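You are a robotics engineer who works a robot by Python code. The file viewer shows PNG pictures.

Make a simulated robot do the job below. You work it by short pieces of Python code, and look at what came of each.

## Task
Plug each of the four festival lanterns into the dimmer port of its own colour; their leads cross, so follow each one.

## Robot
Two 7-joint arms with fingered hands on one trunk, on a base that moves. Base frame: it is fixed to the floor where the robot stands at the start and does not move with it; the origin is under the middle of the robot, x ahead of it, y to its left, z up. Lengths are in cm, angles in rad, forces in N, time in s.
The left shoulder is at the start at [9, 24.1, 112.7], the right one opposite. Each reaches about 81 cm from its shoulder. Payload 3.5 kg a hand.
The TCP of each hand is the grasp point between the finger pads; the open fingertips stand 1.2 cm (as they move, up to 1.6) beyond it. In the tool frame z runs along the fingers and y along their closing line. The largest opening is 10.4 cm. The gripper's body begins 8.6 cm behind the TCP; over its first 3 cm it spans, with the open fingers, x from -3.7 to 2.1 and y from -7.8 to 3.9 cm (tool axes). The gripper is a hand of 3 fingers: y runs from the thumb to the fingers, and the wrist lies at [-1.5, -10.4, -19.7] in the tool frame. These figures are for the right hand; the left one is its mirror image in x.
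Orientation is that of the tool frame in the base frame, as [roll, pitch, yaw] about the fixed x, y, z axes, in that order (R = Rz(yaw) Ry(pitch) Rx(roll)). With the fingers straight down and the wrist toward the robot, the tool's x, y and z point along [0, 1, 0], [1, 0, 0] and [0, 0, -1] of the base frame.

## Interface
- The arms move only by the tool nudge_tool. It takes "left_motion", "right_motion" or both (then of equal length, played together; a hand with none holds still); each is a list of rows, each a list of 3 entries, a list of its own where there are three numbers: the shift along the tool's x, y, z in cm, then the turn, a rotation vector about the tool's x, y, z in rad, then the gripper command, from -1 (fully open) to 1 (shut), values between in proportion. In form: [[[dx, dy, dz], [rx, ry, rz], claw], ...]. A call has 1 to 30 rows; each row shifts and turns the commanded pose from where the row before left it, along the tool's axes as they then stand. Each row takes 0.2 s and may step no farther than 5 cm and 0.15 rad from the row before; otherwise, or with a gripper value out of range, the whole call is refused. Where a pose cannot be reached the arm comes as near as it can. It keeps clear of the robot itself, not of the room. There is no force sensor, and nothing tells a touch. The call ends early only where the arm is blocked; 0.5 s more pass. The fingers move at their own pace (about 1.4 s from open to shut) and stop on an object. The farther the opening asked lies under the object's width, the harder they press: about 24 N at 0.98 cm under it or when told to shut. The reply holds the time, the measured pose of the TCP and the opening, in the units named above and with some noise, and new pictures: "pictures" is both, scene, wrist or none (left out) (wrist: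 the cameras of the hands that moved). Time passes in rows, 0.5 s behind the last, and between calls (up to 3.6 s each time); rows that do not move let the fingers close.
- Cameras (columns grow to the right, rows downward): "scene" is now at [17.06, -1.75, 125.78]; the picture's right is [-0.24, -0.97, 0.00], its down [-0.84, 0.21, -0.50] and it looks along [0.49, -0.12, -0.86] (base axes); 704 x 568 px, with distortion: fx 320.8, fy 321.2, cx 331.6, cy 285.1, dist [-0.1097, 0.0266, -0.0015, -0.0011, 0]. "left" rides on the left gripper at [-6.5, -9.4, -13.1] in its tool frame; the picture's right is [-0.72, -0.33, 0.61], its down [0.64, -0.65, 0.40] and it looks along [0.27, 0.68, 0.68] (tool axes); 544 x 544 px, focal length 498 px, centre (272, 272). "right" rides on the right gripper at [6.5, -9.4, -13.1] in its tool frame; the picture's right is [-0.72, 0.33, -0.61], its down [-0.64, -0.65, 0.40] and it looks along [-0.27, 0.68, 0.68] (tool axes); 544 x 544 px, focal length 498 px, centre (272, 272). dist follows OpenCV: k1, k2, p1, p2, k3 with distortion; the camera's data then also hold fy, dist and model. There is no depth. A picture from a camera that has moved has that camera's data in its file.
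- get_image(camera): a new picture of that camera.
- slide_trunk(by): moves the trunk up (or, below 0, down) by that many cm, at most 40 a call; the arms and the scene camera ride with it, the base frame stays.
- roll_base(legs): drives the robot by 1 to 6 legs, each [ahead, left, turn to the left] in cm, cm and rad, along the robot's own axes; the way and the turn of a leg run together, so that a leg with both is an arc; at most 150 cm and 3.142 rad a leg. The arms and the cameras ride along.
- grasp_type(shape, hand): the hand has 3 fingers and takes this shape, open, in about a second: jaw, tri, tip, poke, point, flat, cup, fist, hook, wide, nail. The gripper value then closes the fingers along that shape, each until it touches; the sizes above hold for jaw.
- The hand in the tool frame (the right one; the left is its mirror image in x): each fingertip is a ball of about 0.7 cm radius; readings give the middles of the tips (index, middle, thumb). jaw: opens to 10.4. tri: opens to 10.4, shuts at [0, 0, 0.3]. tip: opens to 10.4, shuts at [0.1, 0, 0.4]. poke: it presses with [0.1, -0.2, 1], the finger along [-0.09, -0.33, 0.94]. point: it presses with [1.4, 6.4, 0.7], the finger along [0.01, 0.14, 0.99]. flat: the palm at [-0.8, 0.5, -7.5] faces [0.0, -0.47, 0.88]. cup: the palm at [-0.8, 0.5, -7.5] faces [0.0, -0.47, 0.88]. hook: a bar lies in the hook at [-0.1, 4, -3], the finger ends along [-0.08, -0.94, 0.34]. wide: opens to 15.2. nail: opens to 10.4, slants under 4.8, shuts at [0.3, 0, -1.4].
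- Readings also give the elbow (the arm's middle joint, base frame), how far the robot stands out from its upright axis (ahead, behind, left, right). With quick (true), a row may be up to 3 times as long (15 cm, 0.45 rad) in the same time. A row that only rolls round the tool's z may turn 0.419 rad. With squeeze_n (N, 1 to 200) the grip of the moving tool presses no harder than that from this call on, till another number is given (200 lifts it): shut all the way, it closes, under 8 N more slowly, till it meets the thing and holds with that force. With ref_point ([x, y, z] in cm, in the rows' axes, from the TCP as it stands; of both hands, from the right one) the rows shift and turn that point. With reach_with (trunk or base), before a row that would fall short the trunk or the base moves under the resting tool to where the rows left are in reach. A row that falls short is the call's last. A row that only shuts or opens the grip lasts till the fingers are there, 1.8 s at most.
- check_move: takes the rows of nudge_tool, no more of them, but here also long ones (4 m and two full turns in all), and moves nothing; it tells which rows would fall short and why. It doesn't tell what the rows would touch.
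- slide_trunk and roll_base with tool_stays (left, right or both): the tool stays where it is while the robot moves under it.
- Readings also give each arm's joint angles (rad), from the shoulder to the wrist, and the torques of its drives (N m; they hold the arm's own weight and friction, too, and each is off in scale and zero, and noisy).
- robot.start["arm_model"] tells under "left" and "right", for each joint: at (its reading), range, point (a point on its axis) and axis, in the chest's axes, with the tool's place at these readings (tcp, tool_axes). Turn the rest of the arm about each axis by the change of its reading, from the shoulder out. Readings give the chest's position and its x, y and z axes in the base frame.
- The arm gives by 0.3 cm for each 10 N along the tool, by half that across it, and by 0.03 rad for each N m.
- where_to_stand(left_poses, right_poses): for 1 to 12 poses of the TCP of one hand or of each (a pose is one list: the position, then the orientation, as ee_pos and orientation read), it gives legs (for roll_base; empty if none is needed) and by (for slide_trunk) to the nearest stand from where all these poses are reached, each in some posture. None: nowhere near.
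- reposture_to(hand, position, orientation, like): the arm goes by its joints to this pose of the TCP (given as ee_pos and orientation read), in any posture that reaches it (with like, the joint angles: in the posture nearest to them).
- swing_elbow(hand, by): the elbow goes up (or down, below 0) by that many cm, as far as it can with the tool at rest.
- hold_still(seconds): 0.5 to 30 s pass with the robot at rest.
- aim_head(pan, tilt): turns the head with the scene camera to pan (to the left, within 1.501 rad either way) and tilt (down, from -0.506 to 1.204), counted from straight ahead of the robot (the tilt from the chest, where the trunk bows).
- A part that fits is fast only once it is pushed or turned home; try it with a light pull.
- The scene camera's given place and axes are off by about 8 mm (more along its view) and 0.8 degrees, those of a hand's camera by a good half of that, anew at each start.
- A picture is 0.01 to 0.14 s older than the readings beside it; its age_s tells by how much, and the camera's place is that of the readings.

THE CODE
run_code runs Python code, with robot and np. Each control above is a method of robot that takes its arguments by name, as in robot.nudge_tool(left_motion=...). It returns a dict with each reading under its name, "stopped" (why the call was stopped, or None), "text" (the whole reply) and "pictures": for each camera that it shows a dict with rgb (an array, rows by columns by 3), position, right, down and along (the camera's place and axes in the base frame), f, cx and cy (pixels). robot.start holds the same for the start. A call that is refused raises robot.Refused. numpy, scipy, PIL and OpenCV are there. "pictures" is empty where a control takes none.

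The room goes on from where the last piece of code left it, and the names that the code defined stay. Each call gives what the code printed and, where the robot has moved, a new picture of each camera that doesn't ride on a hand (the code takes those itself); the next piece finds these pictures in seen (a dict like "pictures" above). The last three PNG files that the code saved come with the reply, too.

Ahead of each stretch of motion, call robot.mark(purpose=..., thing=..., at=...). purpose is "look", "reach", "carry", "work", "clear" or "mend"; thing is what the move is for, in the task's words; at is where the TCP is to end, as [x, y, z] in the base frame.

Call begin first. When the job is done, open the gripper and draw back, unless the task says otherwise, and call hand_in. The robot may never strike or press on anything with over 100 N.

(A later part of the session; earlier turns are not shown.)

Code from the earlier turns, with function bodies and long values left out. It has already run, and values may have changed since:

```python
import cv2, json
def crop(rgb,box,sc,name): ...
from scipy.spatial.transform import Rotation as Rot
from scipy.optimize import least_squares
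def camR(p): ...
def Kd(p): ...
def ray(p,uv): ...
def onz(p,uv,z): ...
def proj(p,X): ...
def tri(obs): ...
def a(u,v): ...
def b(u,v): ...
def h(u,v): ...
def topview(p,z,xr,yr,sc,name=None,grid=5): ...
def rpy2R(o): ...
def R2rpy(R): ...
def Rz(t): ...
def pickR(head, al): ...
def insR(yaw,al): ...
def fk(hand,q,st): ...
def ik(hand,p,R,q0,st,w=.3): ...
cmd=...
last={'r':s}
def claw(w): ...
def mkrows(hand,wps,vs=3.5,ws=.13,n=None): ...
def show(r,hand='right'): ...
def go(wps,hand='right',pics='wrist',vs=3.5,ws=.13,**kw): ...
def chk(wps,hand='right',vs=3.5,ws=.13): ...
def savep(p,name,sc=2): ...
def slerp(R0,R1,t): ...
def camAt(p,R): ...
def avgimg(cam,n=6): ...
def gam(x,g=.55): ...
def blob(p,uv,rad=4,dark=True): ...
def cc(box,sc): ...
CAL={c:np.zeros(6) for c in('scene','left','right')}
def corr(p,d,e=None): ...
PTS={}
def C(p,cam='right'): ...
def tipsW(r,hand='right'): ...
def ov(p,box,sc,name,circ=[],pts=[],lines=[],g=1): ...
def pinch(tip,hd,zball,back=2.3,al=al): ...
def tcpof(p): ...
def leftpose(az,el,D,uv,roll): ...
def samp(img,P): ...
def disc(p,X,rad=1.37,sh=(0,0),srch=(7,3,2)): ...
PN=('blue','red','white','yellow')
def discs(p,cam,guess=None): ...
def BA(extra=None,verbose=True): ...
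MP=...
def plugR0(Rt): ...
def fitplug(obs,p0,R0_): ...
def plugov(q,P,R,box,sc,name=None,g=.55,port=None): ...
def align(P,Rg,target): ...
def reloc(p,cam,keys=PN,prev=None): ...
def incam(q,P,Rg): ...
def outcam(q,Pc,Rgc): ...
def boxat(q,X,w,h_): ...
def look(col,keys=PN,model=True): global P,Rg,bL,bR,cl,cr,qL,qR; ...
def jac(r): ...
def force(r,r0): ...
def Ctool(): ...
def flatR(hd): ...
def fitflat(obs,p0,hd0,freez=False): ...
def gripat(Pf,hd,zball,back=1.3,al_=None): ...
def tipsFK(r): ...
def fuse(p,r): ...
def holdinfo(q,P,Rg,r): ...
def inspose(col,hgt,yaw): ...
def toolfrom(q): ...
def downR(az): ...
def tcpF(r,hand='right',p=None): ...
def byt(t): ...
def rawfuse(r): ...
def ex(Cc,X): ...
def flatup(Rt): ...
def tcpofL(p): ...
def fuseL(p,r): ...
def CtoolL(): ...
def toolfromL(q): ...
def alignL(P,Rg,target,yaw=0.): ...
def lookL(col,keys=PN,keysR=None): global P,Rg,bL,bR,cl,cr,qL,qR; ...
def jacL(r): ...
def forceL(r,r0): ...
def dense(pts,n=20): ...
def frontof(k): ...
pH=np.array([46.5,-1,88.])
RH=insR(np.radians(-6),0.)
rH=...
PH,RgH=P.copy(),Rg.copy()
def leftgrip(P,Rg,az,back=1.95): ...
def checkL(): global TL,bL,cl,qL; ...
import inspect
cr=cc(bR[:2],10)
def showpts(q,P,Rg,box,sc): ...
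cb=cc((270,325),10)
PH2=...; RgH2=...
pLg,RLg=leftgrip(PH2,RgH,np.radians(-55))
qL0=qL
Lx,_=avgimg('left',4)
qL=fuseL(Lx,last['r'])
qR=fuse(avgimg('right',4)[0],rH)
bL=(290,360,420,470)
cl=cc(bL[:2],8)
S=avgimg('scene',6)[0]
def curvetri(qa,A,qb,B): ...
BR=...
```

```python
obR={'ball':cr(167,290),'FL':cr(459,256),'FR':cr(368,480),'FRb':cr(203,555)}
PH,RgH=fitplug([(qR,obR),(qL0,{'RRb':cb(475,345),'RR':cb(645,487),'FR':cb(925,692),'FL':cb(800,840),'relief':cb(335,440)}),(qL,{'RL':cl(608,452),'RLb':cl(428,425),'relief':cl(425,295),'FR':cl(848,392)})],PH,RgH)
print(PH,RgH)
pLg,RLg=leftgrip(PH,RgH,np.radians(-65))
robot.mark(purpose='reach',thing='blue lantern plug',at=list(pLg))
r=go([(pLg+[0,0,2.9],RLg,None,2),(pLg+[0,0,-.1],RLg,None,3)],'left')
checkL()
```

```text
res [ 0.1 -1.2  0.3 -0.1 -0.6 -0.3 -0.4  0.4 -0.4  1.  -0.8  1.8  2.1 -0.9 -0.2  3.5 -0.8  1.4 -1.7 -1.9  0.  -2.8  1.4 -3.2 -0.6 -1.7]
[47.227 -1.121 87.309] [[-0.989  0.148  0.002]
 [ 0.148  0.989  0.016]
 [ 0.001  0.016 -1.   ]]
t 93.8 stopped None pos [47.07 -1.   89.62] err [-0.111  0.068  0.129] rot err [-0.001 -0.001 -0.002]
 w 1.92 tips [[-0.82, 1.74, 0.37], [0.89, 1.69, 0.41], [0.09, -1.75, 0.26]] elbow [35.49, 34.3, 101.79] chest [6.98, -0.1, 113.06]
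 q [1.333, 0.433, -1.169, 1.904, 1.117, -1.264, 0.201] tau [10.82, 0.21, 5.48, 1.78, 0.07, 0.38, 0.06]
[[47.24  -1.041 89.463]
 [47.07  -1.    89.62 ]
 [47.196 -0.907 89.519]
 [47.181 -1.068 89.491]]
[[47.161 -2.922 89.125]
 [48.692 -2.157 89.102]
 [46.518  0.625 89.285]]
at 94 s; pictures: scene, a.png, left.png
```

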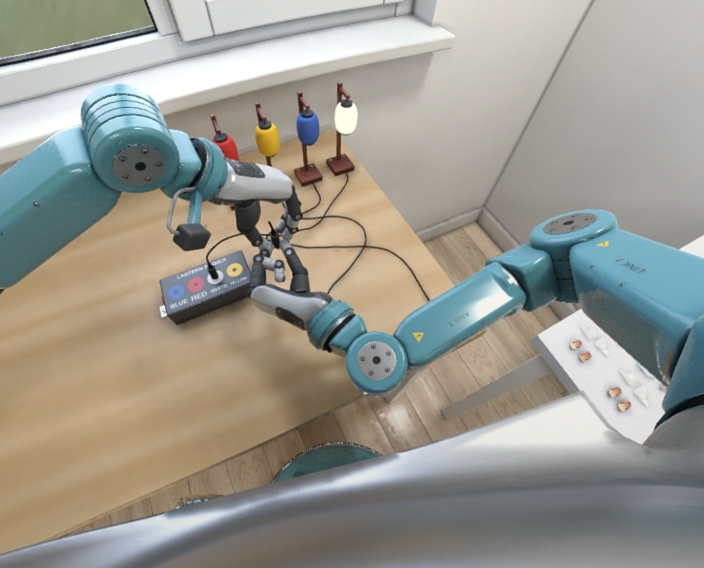

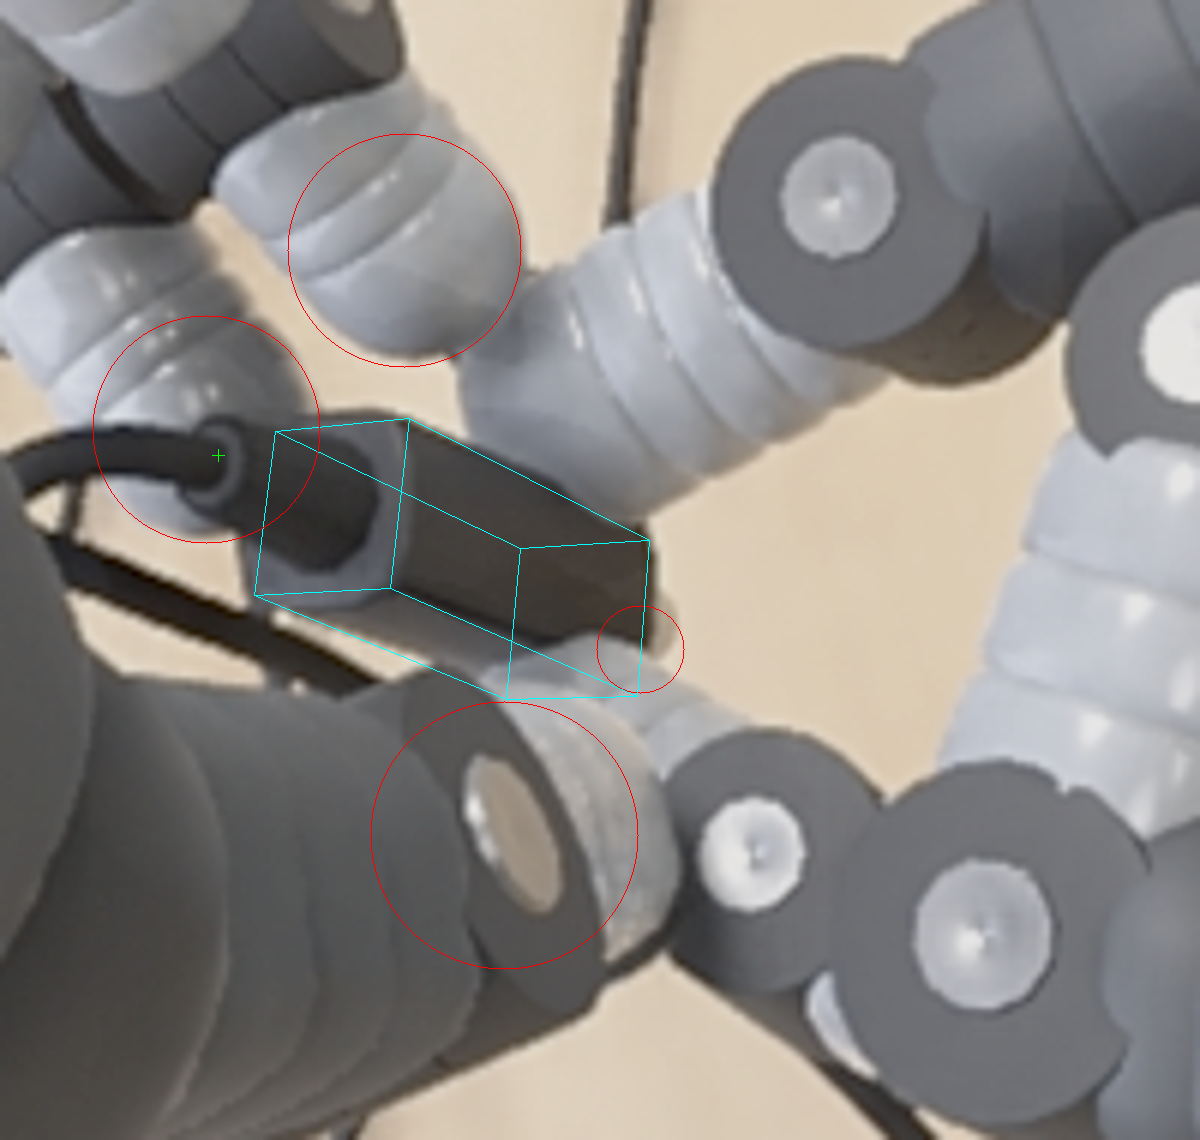

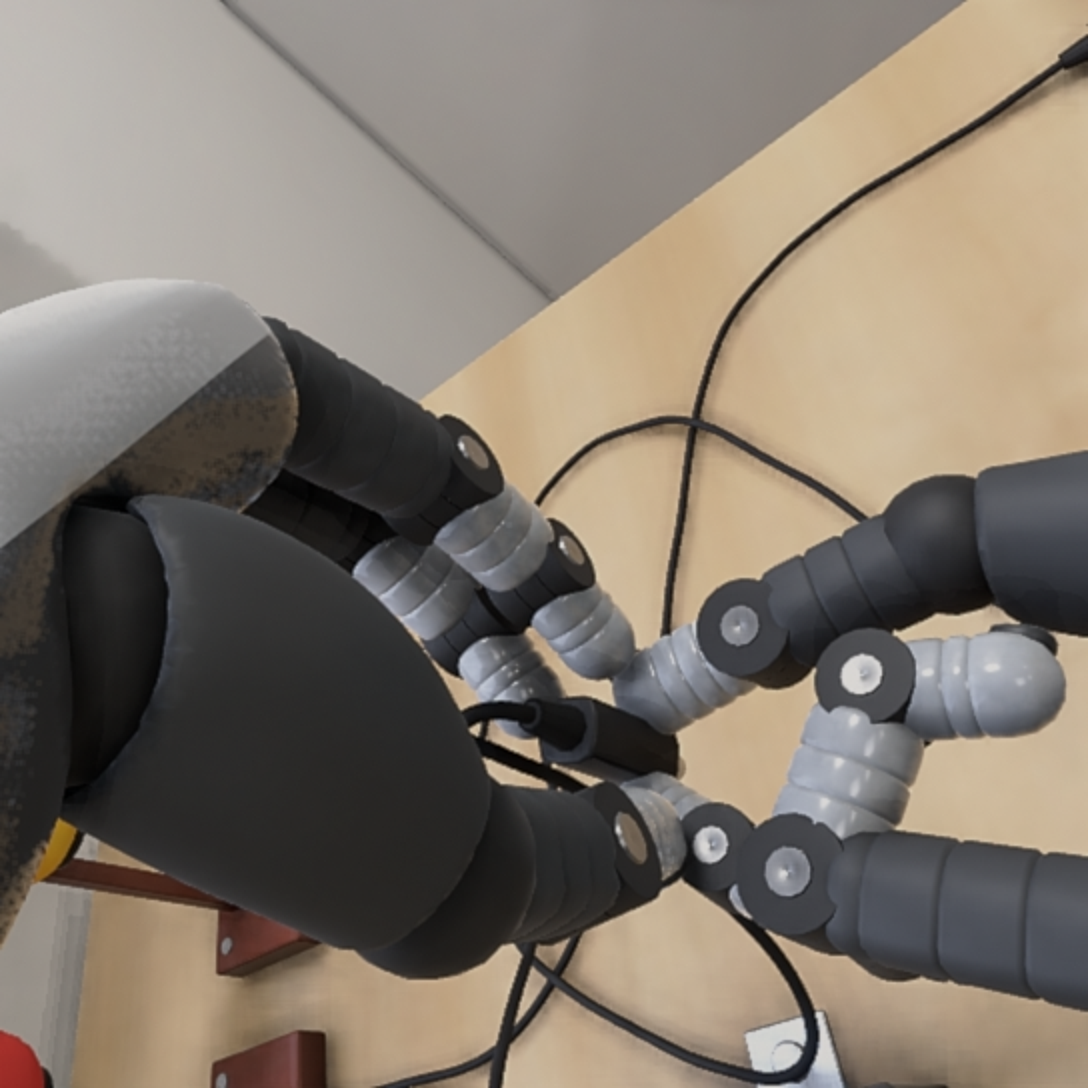

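```python
r=go([(pLg+[0,-.03,-.02],None,None,1),(None,None,1.,1),(None,None,1.,2)],'left',squeeze_n=12)
checkL();print(r['right_grip_width'],r['right_fingertips'])
```

```text
t 95.7 stopped None pos [47.24 -1.11 89.69] err [ 0.059 -0.012  0.119] rot err [-0.001 -0.001 -0.002]
 w 0.3 tips [[-1.05, 0.95, 0.46], [0.88, 0.75, 0.29], [0.05, -0.94, 0.31]] elbow [35.46, 34.1, 101.91] chest [6.97, -0.1, 113.06]
 q [1.335, 0.429, -1.168, 1.904, 1.117, -1.265, 0.204] tau [11.1, -0.18, 5.15, 1.82, 0.13, 0.37, 0.04]
[[47.047 -1.065 89.599]
 [47.24  -1.11  89.69 ]
 [47.159 -1.077 89.666]
 [47.181 -1.098 89.571]]
[[46.606 -2.384 89.15 ]
 [48.272 -1.393 89.341]
 [46.808 -0.209 89.333]]
0.52 [[0.09, 0.96, 0.34], [-0.84, -0.17, -5.87], [0.21, -1.11, 0.31]]
at 96 s; pictures: scene, a.png, left.png
```

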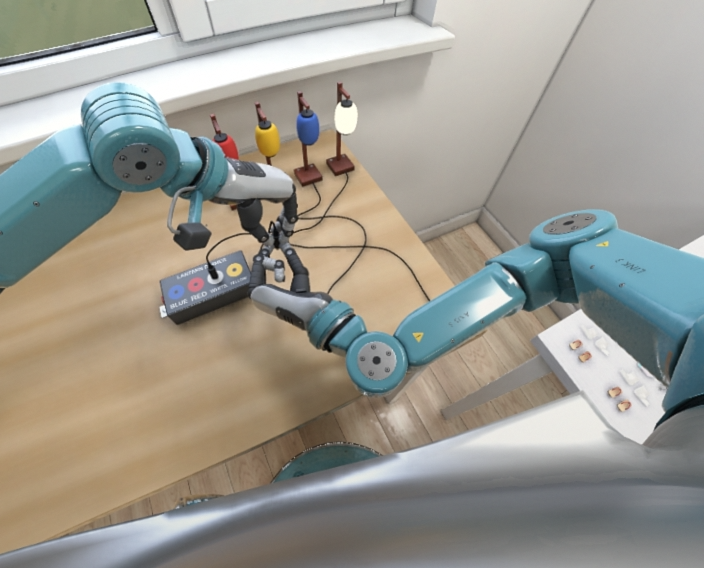

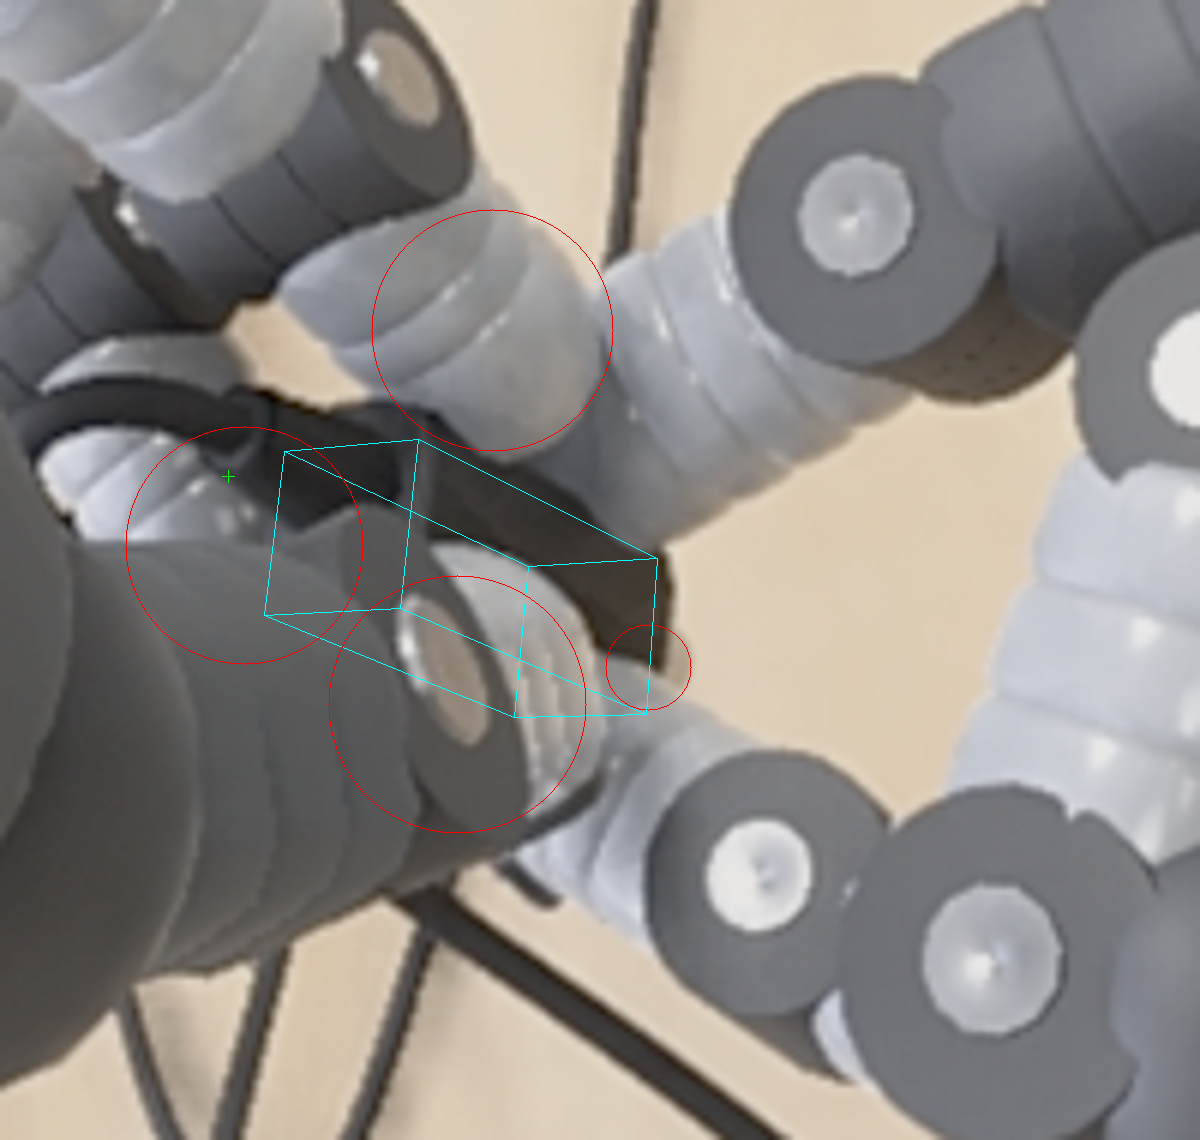

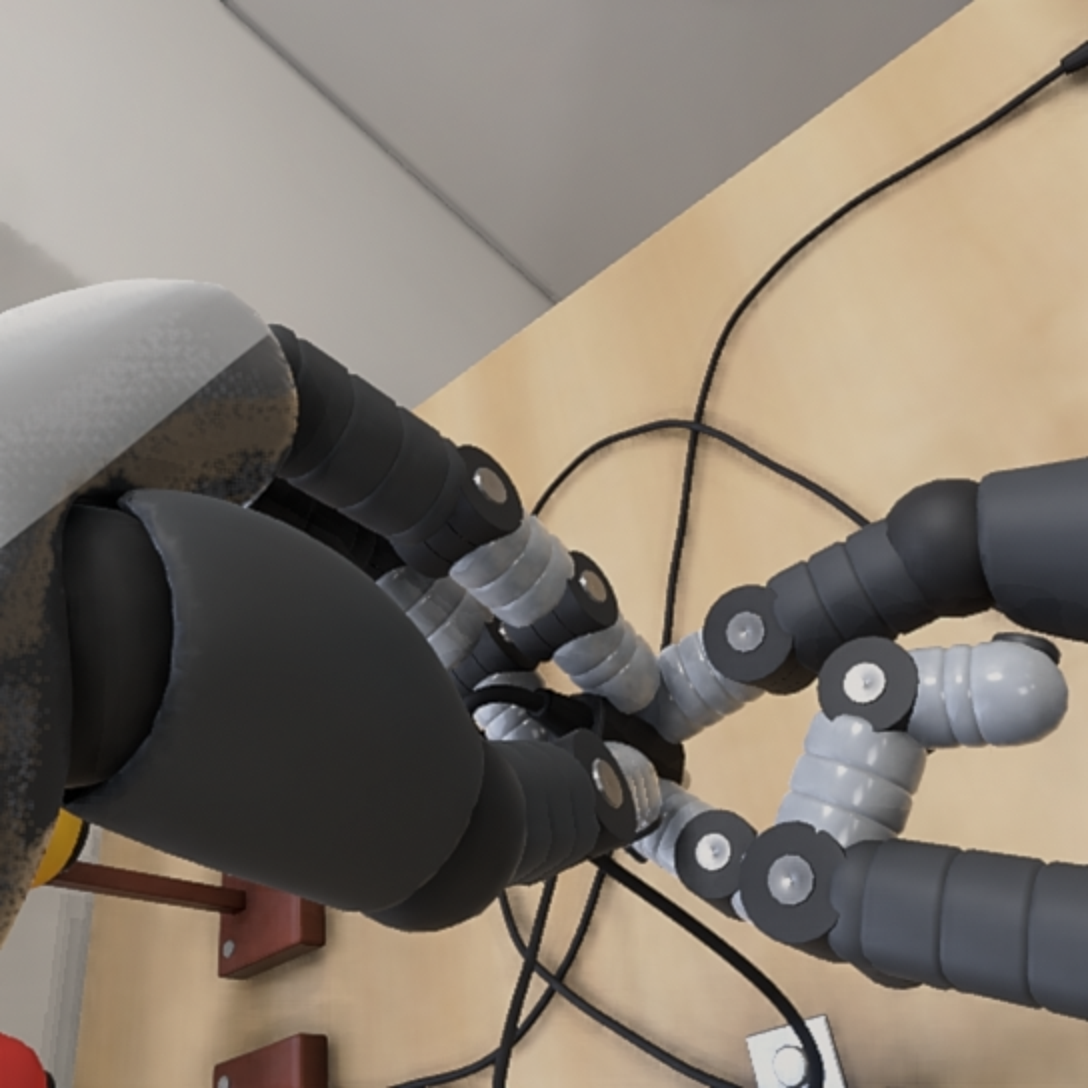

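```python
def camat(p,R,q=None,p0=None,R0=None):
    q=dict(qR if q is None else q);p0=pH if p0 is None else p0;R0=RH if R0 is None else R0
    Q=R@R0.T;o=dict(q);o['position']=p+Q@(q['position']-p0)
    for k in ('right','down','along'): o[k]=Q@np.array(q[k])
    return o
qRH=qR
for pv,rv in [((44.5,-2,85),(10,25)),((43,1,85),(15,25)),((42,2,85.5),(15,25))]:
    c=camat(np.array(pv,float),insR(np.radians(rv[0]),np.radians(rv[1])))
    print(c['position'],proj(c,[PTS['P'+k] for k in PN]).round(0).tolist(),proj(c,[PTS['Pblue']+[0,0,4]]).round(0))
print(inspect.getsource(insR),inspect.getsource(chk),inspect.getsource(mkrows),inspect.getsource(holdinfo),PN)
```

```text
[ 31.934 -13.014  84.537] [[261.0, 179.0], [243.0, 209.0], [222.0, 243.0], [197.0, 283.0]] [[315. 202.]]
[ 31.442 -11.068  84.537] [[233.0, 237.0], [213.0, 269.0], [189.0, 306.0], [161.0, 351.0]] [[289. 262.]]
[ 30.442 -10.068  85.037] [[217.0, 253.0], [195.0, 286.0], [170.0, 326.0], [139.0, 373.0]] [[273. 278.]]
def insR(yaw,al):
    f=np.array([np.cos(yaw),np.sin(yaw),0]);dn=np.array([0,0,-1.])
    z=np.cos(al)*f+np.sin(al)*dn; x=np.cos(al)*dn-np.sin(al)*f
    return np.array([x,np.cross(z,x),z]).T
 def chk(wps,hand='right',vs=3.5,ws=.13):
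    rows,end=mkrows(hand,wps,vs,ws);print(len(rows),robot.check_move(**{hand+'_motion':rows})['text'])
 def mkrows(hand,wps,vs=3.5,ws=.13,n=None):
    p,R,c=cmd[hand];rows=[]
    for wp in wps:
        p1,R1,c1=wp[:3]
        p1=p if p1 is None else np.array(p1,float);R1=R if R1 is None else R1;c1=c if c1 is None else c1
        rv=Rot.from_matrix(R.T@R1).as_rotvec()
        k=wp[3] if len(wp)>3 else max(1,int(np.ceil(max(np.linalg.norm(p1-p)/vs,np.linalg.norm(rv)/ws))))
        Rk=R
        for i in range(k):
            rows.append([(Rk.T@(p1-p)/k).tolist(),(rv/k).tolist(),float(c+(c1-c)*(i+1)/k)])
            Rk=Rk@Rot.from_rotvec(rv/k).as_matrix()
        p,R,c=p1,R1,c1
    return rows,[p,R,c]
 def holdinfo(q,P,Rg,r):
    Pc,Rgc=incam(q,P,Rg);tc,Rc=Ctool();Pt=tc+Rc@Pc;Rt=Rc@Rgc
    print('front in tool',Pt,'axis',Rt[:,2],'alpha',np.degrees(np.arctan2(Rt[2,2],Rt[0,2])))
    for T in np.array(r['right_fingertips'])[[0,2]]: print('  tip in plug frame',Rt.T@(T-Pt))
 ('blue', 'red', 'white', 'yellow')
at 96 s; pictures: none, as the robot has not moved
```

```python
pV=np.array([44.,-2,85]);RV=insR(np.radians(10),np.radians(25))
robot.mark(purpose='clear',thing='blue lantern plug (right hand lets go)',at=list(pV))
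r=go([(None,None,claw(2.2),1),(pH+[-2.6,0,-.4],None,None,2),(pV,RV,None,4)],'right')
rV=r
Lx,_=avgimg('left',4);qL=fuseL(Lx,r);qR=reloc(avgimg('right',4)[0],'right',('red','yellow','blue'))
print(r['left_fingertips'])
bL=(240,310,370,420);cl=cc(bL[:2],8);plugov(qL,PH,RgH,bL,8,'b.png')
savep(qR,'right.png')
bR=boxat(qR,PH,110,90);print(bR)
```

```text
t 98.4 stopped None pos [43.97 -1.9  84.89] err [-0.03  0.1  -0.11] rot err [0.006 0.003 0.001]
 w 2.03 tips [[-0.08, 1.79, 0.39], [-0.91, -0.3, -4.72], [-0.03, -1.94, 0.28]] elbow [30.95, -42.08, 101.94] chest [6.99, -0.09, 113.03]
 q [1.351, 0.731, -1.918, 2.332, -0.393, -0.836, 0.246] tau [9.77, 1.67, 4.8, 2.97, -0.51, 0.13, 0.26]
[[47.046 -1.056 89.588]
 [47.24  -1.1   89.67 ]
 [47.154 -1.078 89.653]
 [47.181 -1.098 89.571]]
right reloc [ 0.176 -0.013 -0.056] {'red': np.float64(0.43), 'blue': np.float64(0.54)} [-0.2  0.9  0.4 -1.7]
[[-1.05, 0.95, 0.46], [0.88, 0.75, 0.29], [0.05, -0.94, 0.31]]
(233, 396, 343, 486)
at 98 s; pictures: scene, b.png, right.png
```

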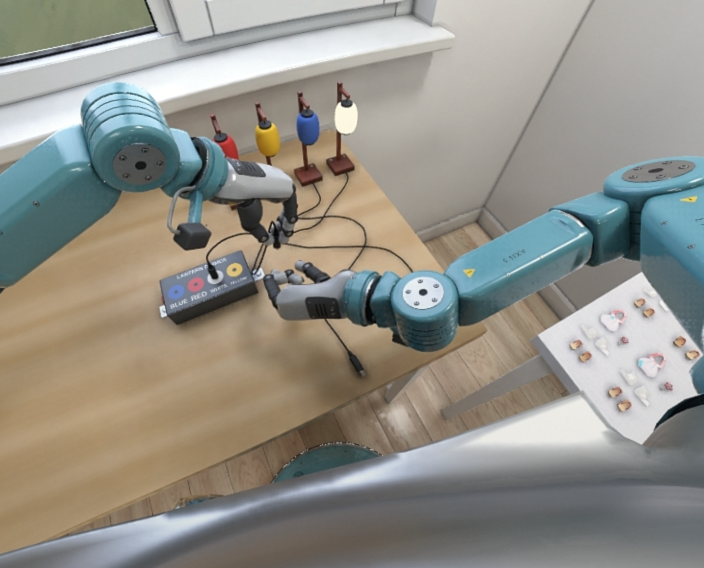

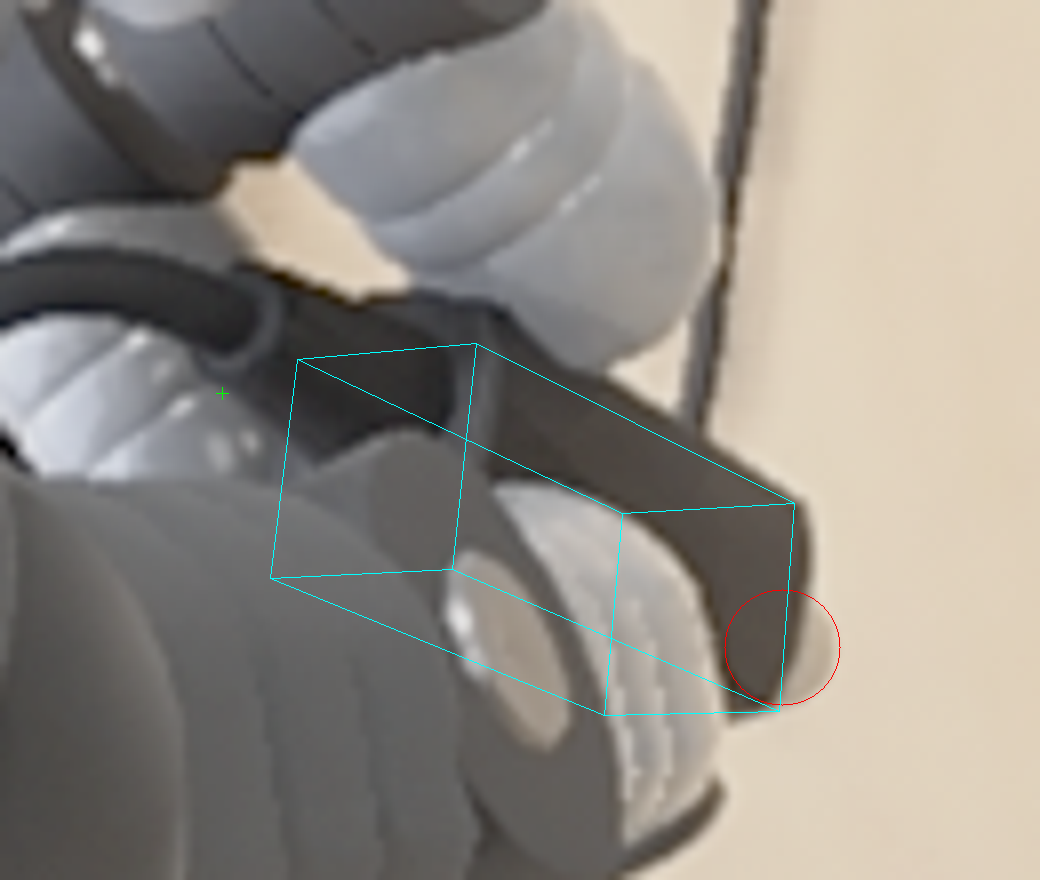

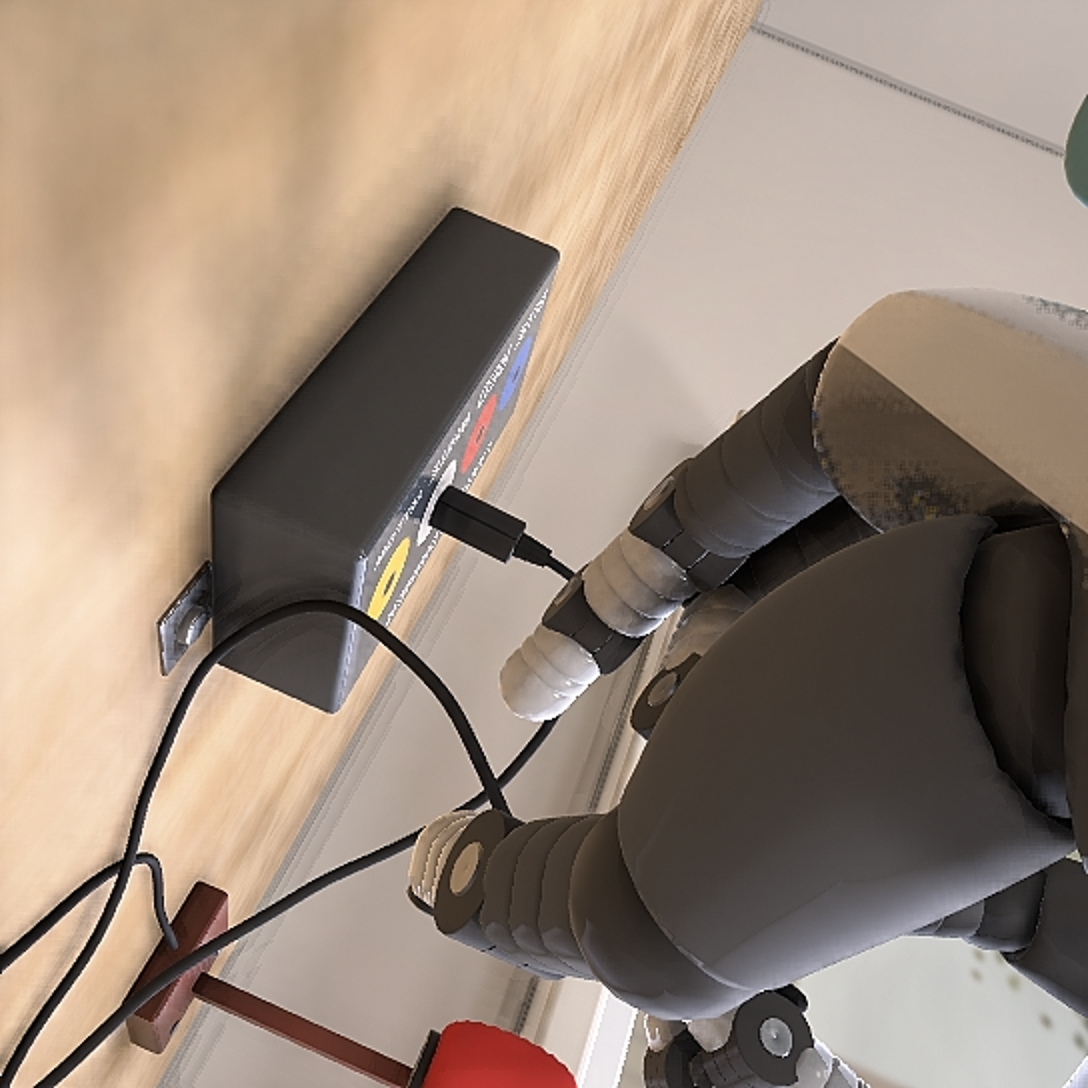

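```python
def circum(T):
    A,B,Cc=T;a=A-Cc;b=B-Cc;n=np.cross(a,b);return Cc+np.cross((a@a)*b-(b@b)*a,n)/(2*n@n)
def fitchuck(q,ob,r,P0,R0_,back=1.95,wb=3):
    tp,tR=toolfromL(q);cen=tp+tR@circum(np.array(r['left_fingertips']))
    def f(x):
        R=R0_@Rot.from_rotvec(x[3:]).as_matrix()
        res=(proj(q,[x[:3]+R@MP[k] for k in ob])-np.array(list(ob.values()))).ravel()
        d=R.T@(cen-x[:3])
        return np.r_[res,d[:2]*15,(d[2]+back)*wb,x[3:]*4]
    o=least_squares(f,np.r_[P0,0,0,0],loss='soft_l1',f_scale=1);x=o.x;print('res',o.fun.round(1))
    return x[:3],R0_@Rot.from_rotvec(x[3:]).as_matrix()
P,Rg=fitchuck(qL,{'relief':cl(232,315),'RR':cl(490,303),'FR':cl(803,503),'FL':cl(778,712),'ball':cl(785,648)},r,PH,RgH,wb=10)
print(P,Rg);HOLDL=incam(qL,P,Rg);plugov(qL,P,Rg,bL,8,'b.png')
wp=[alignL(P,Rg,np.array(t),np.radians(y))+(None,) for t,y in [((47.6,4.5,87.4),0),((51.3,10.5,87.4),0),((51,15.5,84.6),0),((48,17,82),0),(PTS['Pblue']+[0,0,.8],0)]]
chk(wp,'left')
```

```text
res [ 0.1  0.5  0.3 -0.6  0.5 -0.  -0.6 -0.6  0.1  0.5  0.6 -0.5  0.5 -0.3  0.   0.2]
[47.17  -1.132 87.364] [[-0.979  0.202  0.009]
 [ 0.202  0.975  0.093]
 [ 0.01   0.093 -0.996]]
10 every row is in reach
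left fingertips at the last pose, as now bent (base frame): [[47.2, 16.0, 83.7], [48.9, 16.9, 83.8], [47.3, 18.0, 83.8]]
at 98 s; pictures: scene, b.png
```

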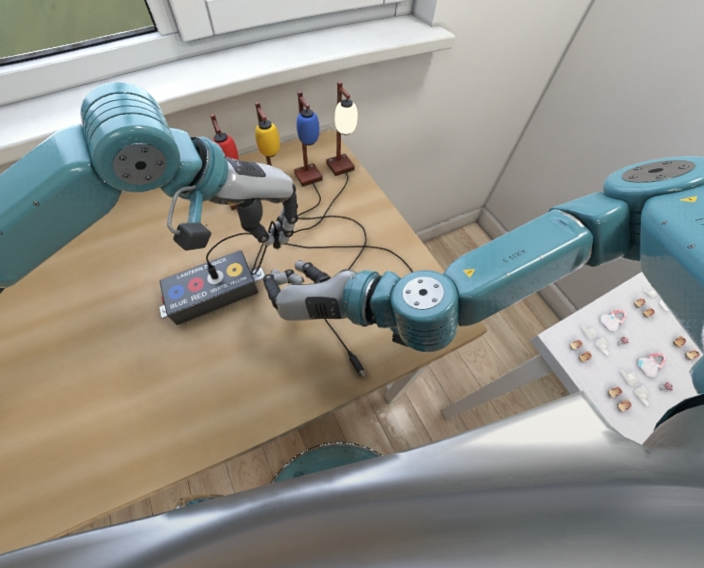

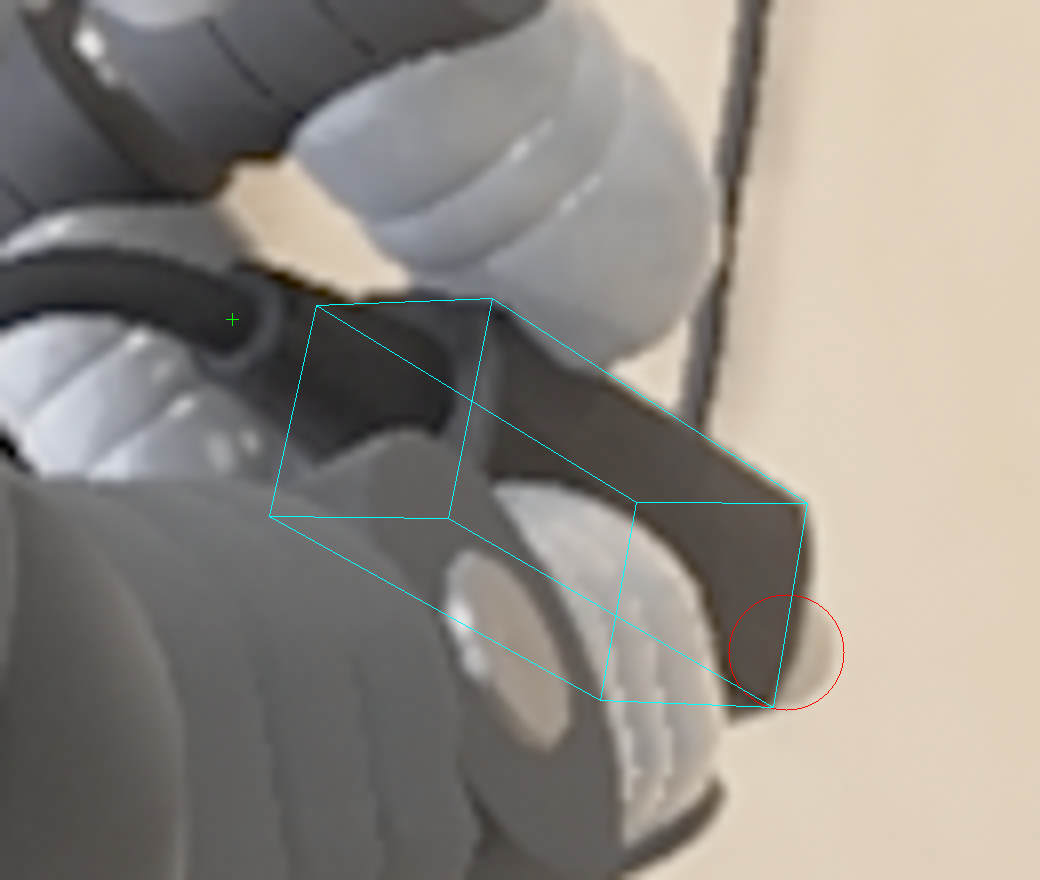

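```python
wp=[alignL(P,Rg,np.array(t),np.radians(y))+(None,) for t,y in [((48.3,4.5,87.5),0),((53,9.5,87.4),0),((52.5,15.5,84.8),0),((48.3,17,82),0),(PTS['Pblue']+[0,0,.8],0)]]
robot.mark(purpose='carry',thing='blue lantern plug to the blue port',at=list(wp[-1][0]))
r=go(wp,'left',vs=3.2)
lookL('blue',('blue','red','yellow'),('blue','red','yellow'));savep(qL,'left.png')
```

```text
t 101.0 stopped None pos [47.61 17.44 83.95] err [-0.155  0.231 -0.051] rot err [ 0.002  0.001 -0.   ]
 w 0.26 tips [[-1.05, 0.95, 0.46], [0.88, 0.75, 0.29], [0.05, -0.94, 0.31]] elbow [24.06, 47.64, 101.22] chest [6.96, -0.1, 113.11]
 q [1.037, 0.976, -0.981, 1.948, 1.459, -1.004, -0.351] tau [8.81, 3.41, 5.23, 1.78, 0.49, 0.39, 0.06]
right reloc [ 0.28  -0.283 -0.007] {'blue': np.float64(0.54), 'red': np.float64(0.54)} [-0.  -0.1  0.1 -0. ]
left reloc [ 0.03  -0.04  -0.098] {'blue': np.float64(0.8), 'red': np.float64(0.82), 'yellow': np.float64(0.84)} [ 0.1  0.1  0.1 -0.1 -0.2 -0.1]
tip-port [-0.091  0.138  0.76 ] axis [-0.002  0.003 -1.   ]
at 101 s; pictures: scene, a.png, b.png, left.png
```

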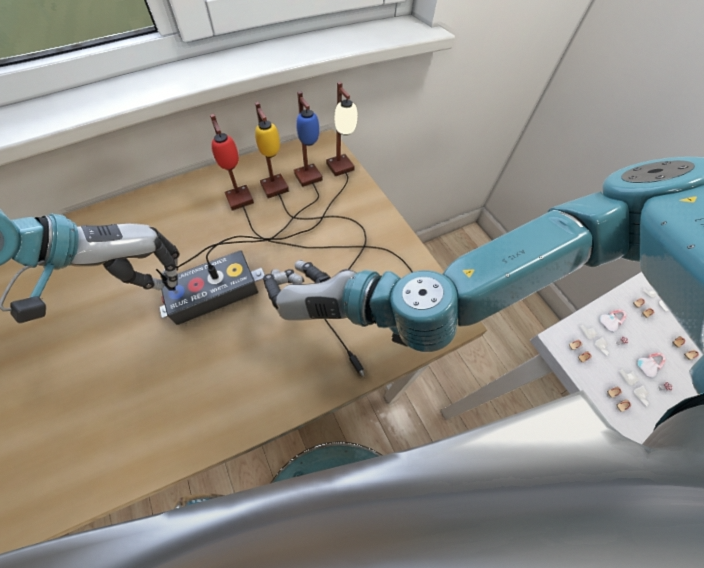

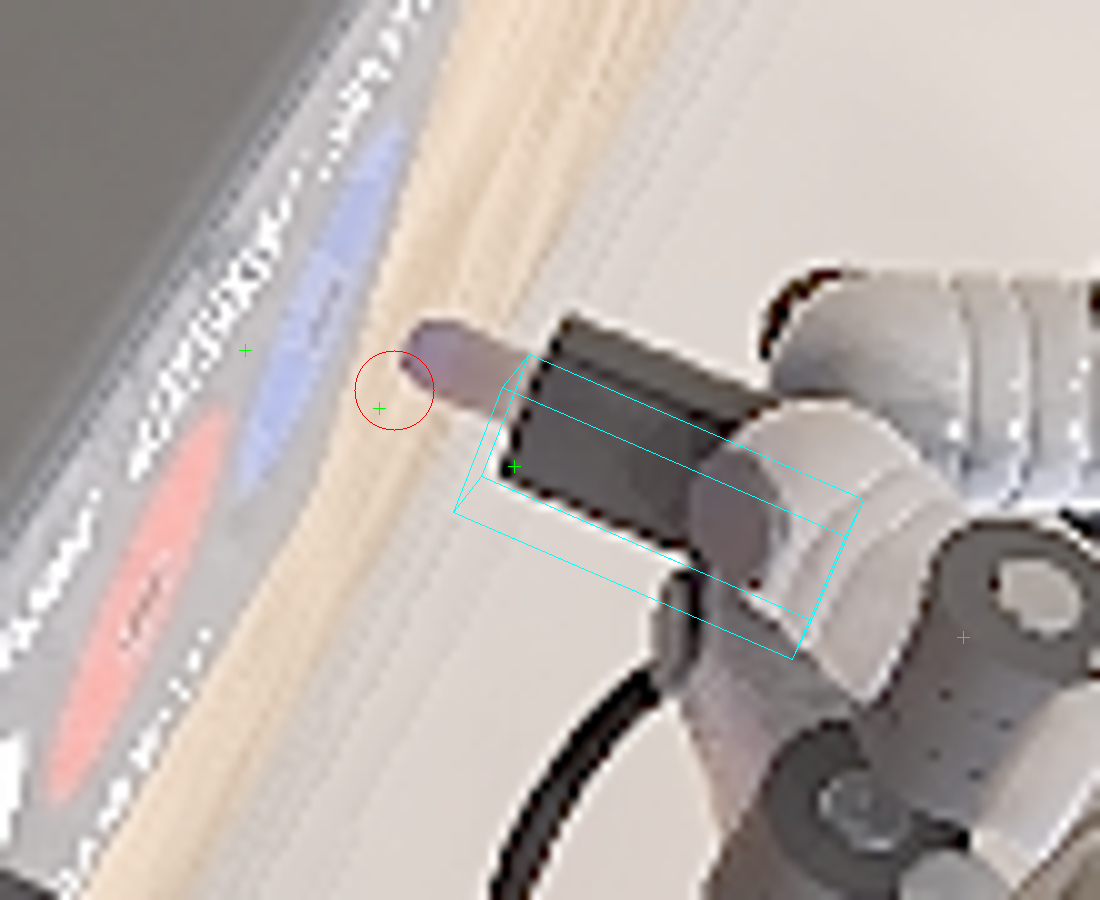

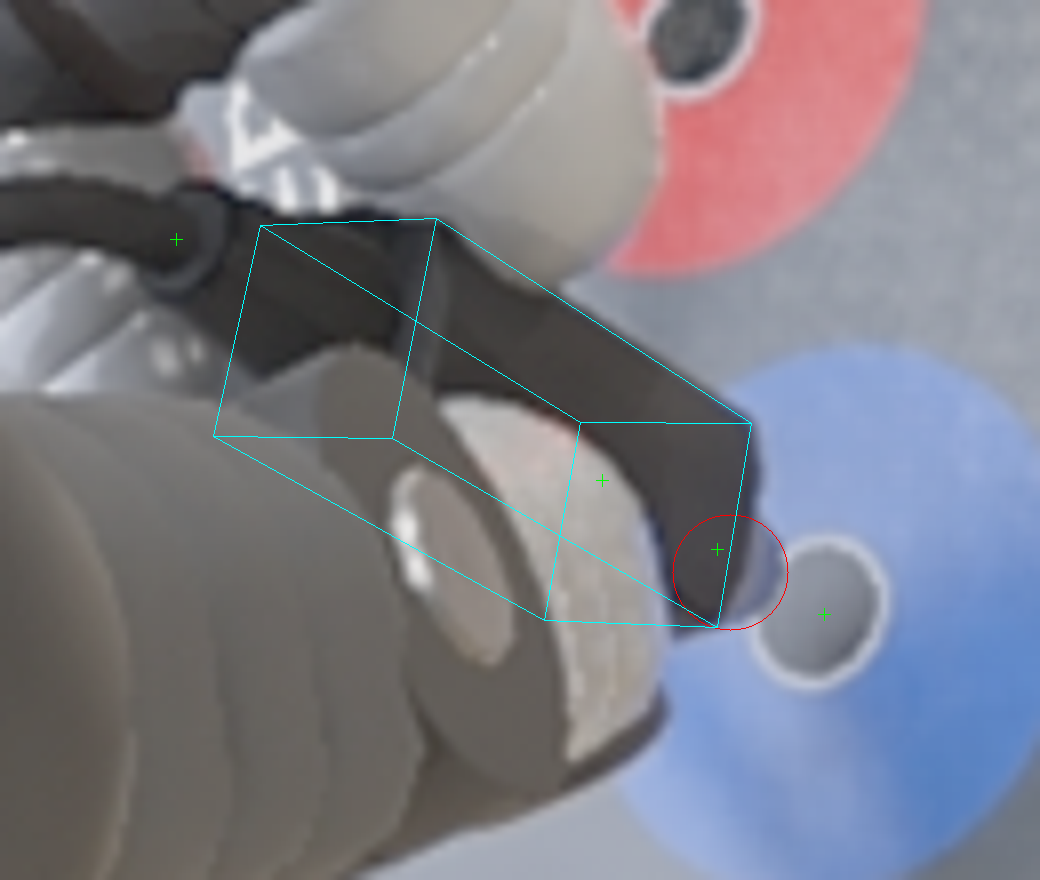

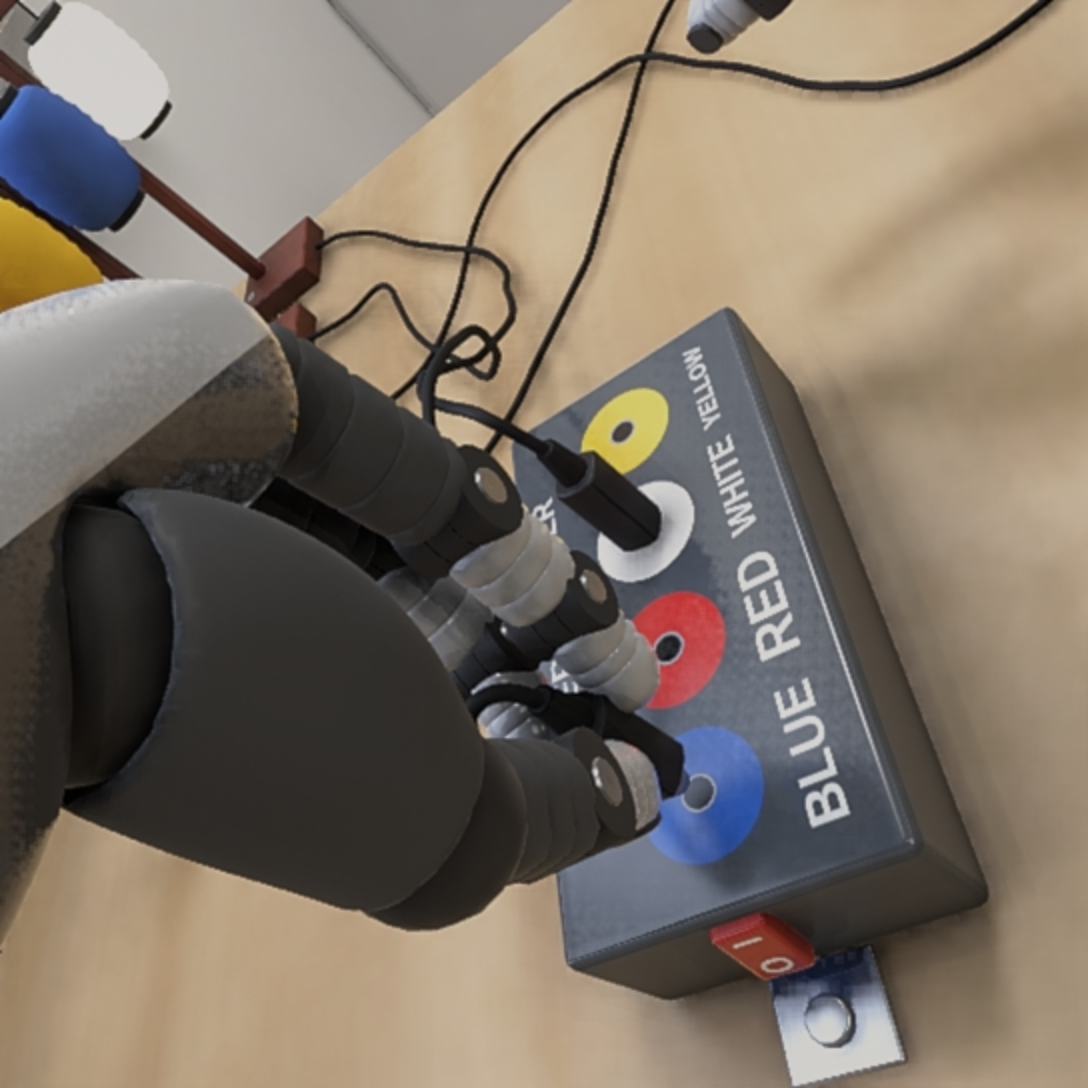

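```python
pRraw=avgimg('right',6)[0]
crop(gam(pRraw['rgb'],.7),(170,160,290,320),7,'a.png')
q0=C(pRraw);print(proj(q0,[PTS['P'+k] for k in PN]),q0['position'])
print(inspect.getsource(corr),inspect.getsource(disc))
```

```text
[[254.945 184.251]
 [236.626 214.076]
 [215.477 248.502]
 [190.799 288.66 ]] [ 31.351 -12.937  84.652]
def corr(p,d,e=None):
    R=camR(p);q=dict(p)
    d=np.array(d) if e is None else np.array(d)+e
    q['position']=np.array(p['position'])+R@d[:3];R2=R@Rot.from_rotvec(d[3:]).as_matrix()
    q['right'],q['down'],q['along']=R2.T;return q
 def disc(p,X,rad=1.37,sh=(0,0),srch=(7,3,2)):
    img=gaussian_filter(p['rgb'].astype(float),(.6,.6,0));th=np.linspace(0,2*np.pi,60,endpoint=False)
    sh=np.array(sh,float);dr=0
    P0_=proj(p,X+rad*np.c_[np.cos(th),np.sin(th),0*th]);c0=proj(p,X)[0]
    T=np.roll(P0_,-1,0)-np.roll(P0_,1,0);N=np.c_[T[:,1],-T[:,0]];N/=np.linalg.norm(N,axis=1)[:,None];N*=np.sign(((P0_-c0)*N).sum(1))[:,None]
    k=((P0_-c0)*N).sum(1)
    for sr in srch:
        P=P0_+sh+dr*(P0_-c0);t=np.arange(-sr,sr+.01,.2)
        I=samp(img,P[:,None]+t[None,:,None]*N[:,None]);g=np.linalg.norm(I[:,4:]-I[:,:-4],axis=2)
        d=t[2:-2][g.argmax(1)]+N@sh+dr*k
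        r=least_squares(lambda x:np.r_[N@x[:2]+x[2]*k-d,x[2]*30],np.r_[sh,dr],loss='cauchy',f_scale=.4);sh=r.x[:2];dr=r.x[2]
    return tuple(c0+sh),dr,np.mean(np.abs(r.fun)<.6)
at 101 s; pictures: a.png
```

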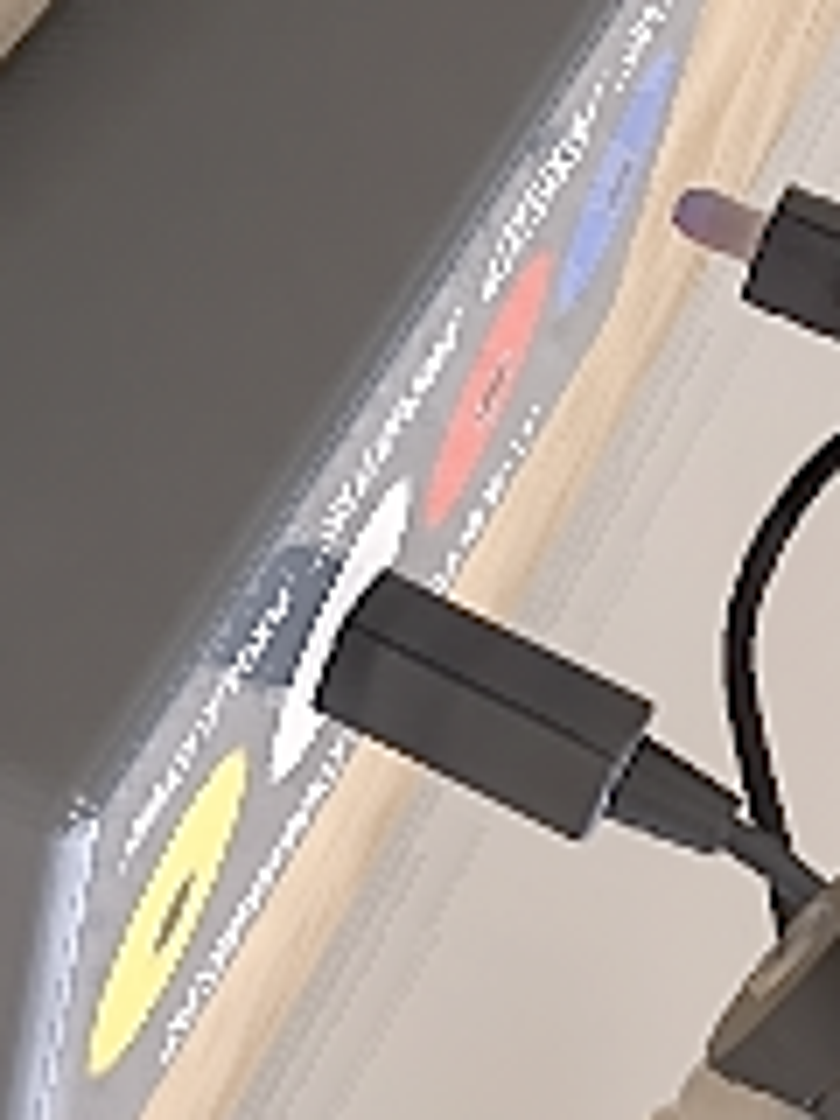

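```python
def colmask(rgb,k):
    R_,G_,B_=[rgb[...,i].astype(float) for i in range(3)]
    return {'blue':B_-R_>22,'red':(R_-G_>55)&(np.abs(G_-B_)<22),'yellow':(G_-B_>70)&(R_-G_<35)}[k]
def relocC(p,cam,keys):
    q=corr(p,CAL[cam]);ob={};th=np.linspace(0,2*np.pi,60,endpoint=False)
    ring=lambda k:PTS['P'+k]+1.37*np.c_[np.cos(th),np.sin(th),0*th]
    def cen(uv):
        m=cv2.moments(uv.astype(np.float32));return np.array([m['m10'],m['m01']])/m['m00']
    for k in keys:
        uv=proj(q,ring(k));m=np.zeros(p['rgb'].shape[:2],np.uint8);cv2.fillPoly(m,[uv.round().astype(np.int32)],1)
        m=cv2.dilate(m,np.ones((15,15),np.uint8))>0;mk=colmask(p['rgb'],k)&m
        pts=np.argwhere(mk)[:,::-1].astype(np.float32);ob[k]=cen(cv2.convexHull(pts)[:,0])
    def f(e):
        q=corr(p,CAL[cam],e);return np.r_[np.concatenate([(cen(proj(q,ring(k)))-ob[k])/.3 for k in ob]),e/np.r_[[.1]*3,[.002]*3]]
    o=least_squares(f,np.zeros(6),x_scale=np.r_[[.08]*3,[.0015]*3],diff_step=None,jac=lambda e:np.array([(f(e+d)-f(e-d))/(2*d.sum()) for d in np.diag([.02]*3+[.001]*3)]).T)
    print(cam,'relocC',o.x[:3],(o.fun[:-6]*.3).round(1));return corr(p,CAL[cam],o.x)
def lookL(col,keys,keysR):
    global qR,qL,P,Rg,cr,cl,bR,bL
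    qR=relocC(avgimg('right')[0],'right',keysR);qL=reloc(avgimg('left')[0],'left',keys)
    P,Rg=outcam(qL,*HOLDL);port=PTS['P'+col]
    print('tip-port',P+Rg@MP['tip']-port,'axis',Rg[:,2])
    bR=boxat(qR,P+[0,0,.5],110,90);bL=boxat(qL,P+[0,0,1],130,110);cr=cc(bR[:2],10);cl=cc(bL[:2],8)
    plugov(qR,P,Rg,bR,10,'a.png',port=port);plugov(qL,P,Rg,bL,8,'b.png',port=port)
lookL('blue',('blue','red','yellow'),('blue','red','yellow'));showpts(qR,P,Rg,bR,10);showpts(qL,P,Rg,bL,8)
```

```text
right relocC [-0.108 -0.065  0.012] [-0.  -0.1 -0.1  0.2  0.  -0.1]
left reloc [ 0.03  -0.04  -0.092] {'blue': np.float64(0.79), 'red': np.float64(0.82), 'yellow': np.float64(0.84)} [ 0.1  0.1  0.1 -0.1 -0.2 -0.1]
tip-port [-0.087  0.136  0.756] axis [-0.002  0.003 -1.   ]
tip [359. 375.]; ball [396. 391.]; FL [531. 355.]; FR [505. 387.]; FLb [482. 478.]; FRb [455. 513.]; RL [866. 500.]; RR [849. 536.]; RLb [813. 622.]; RRb [795. 660.]; relief [966. 638.]; 
tip [760. 590.]; ball [730. 572.]; FL [717. 627.]; FR [751. 423.]; FLb [544. 620.]; FRb [580. 422.]; RL [392. 438.]; RR [436. 218.]; RLb [213. 436.]; RRb [260. 225.]; relief [176. 239.];
at 101 s; pictures: a.png, b.png
```

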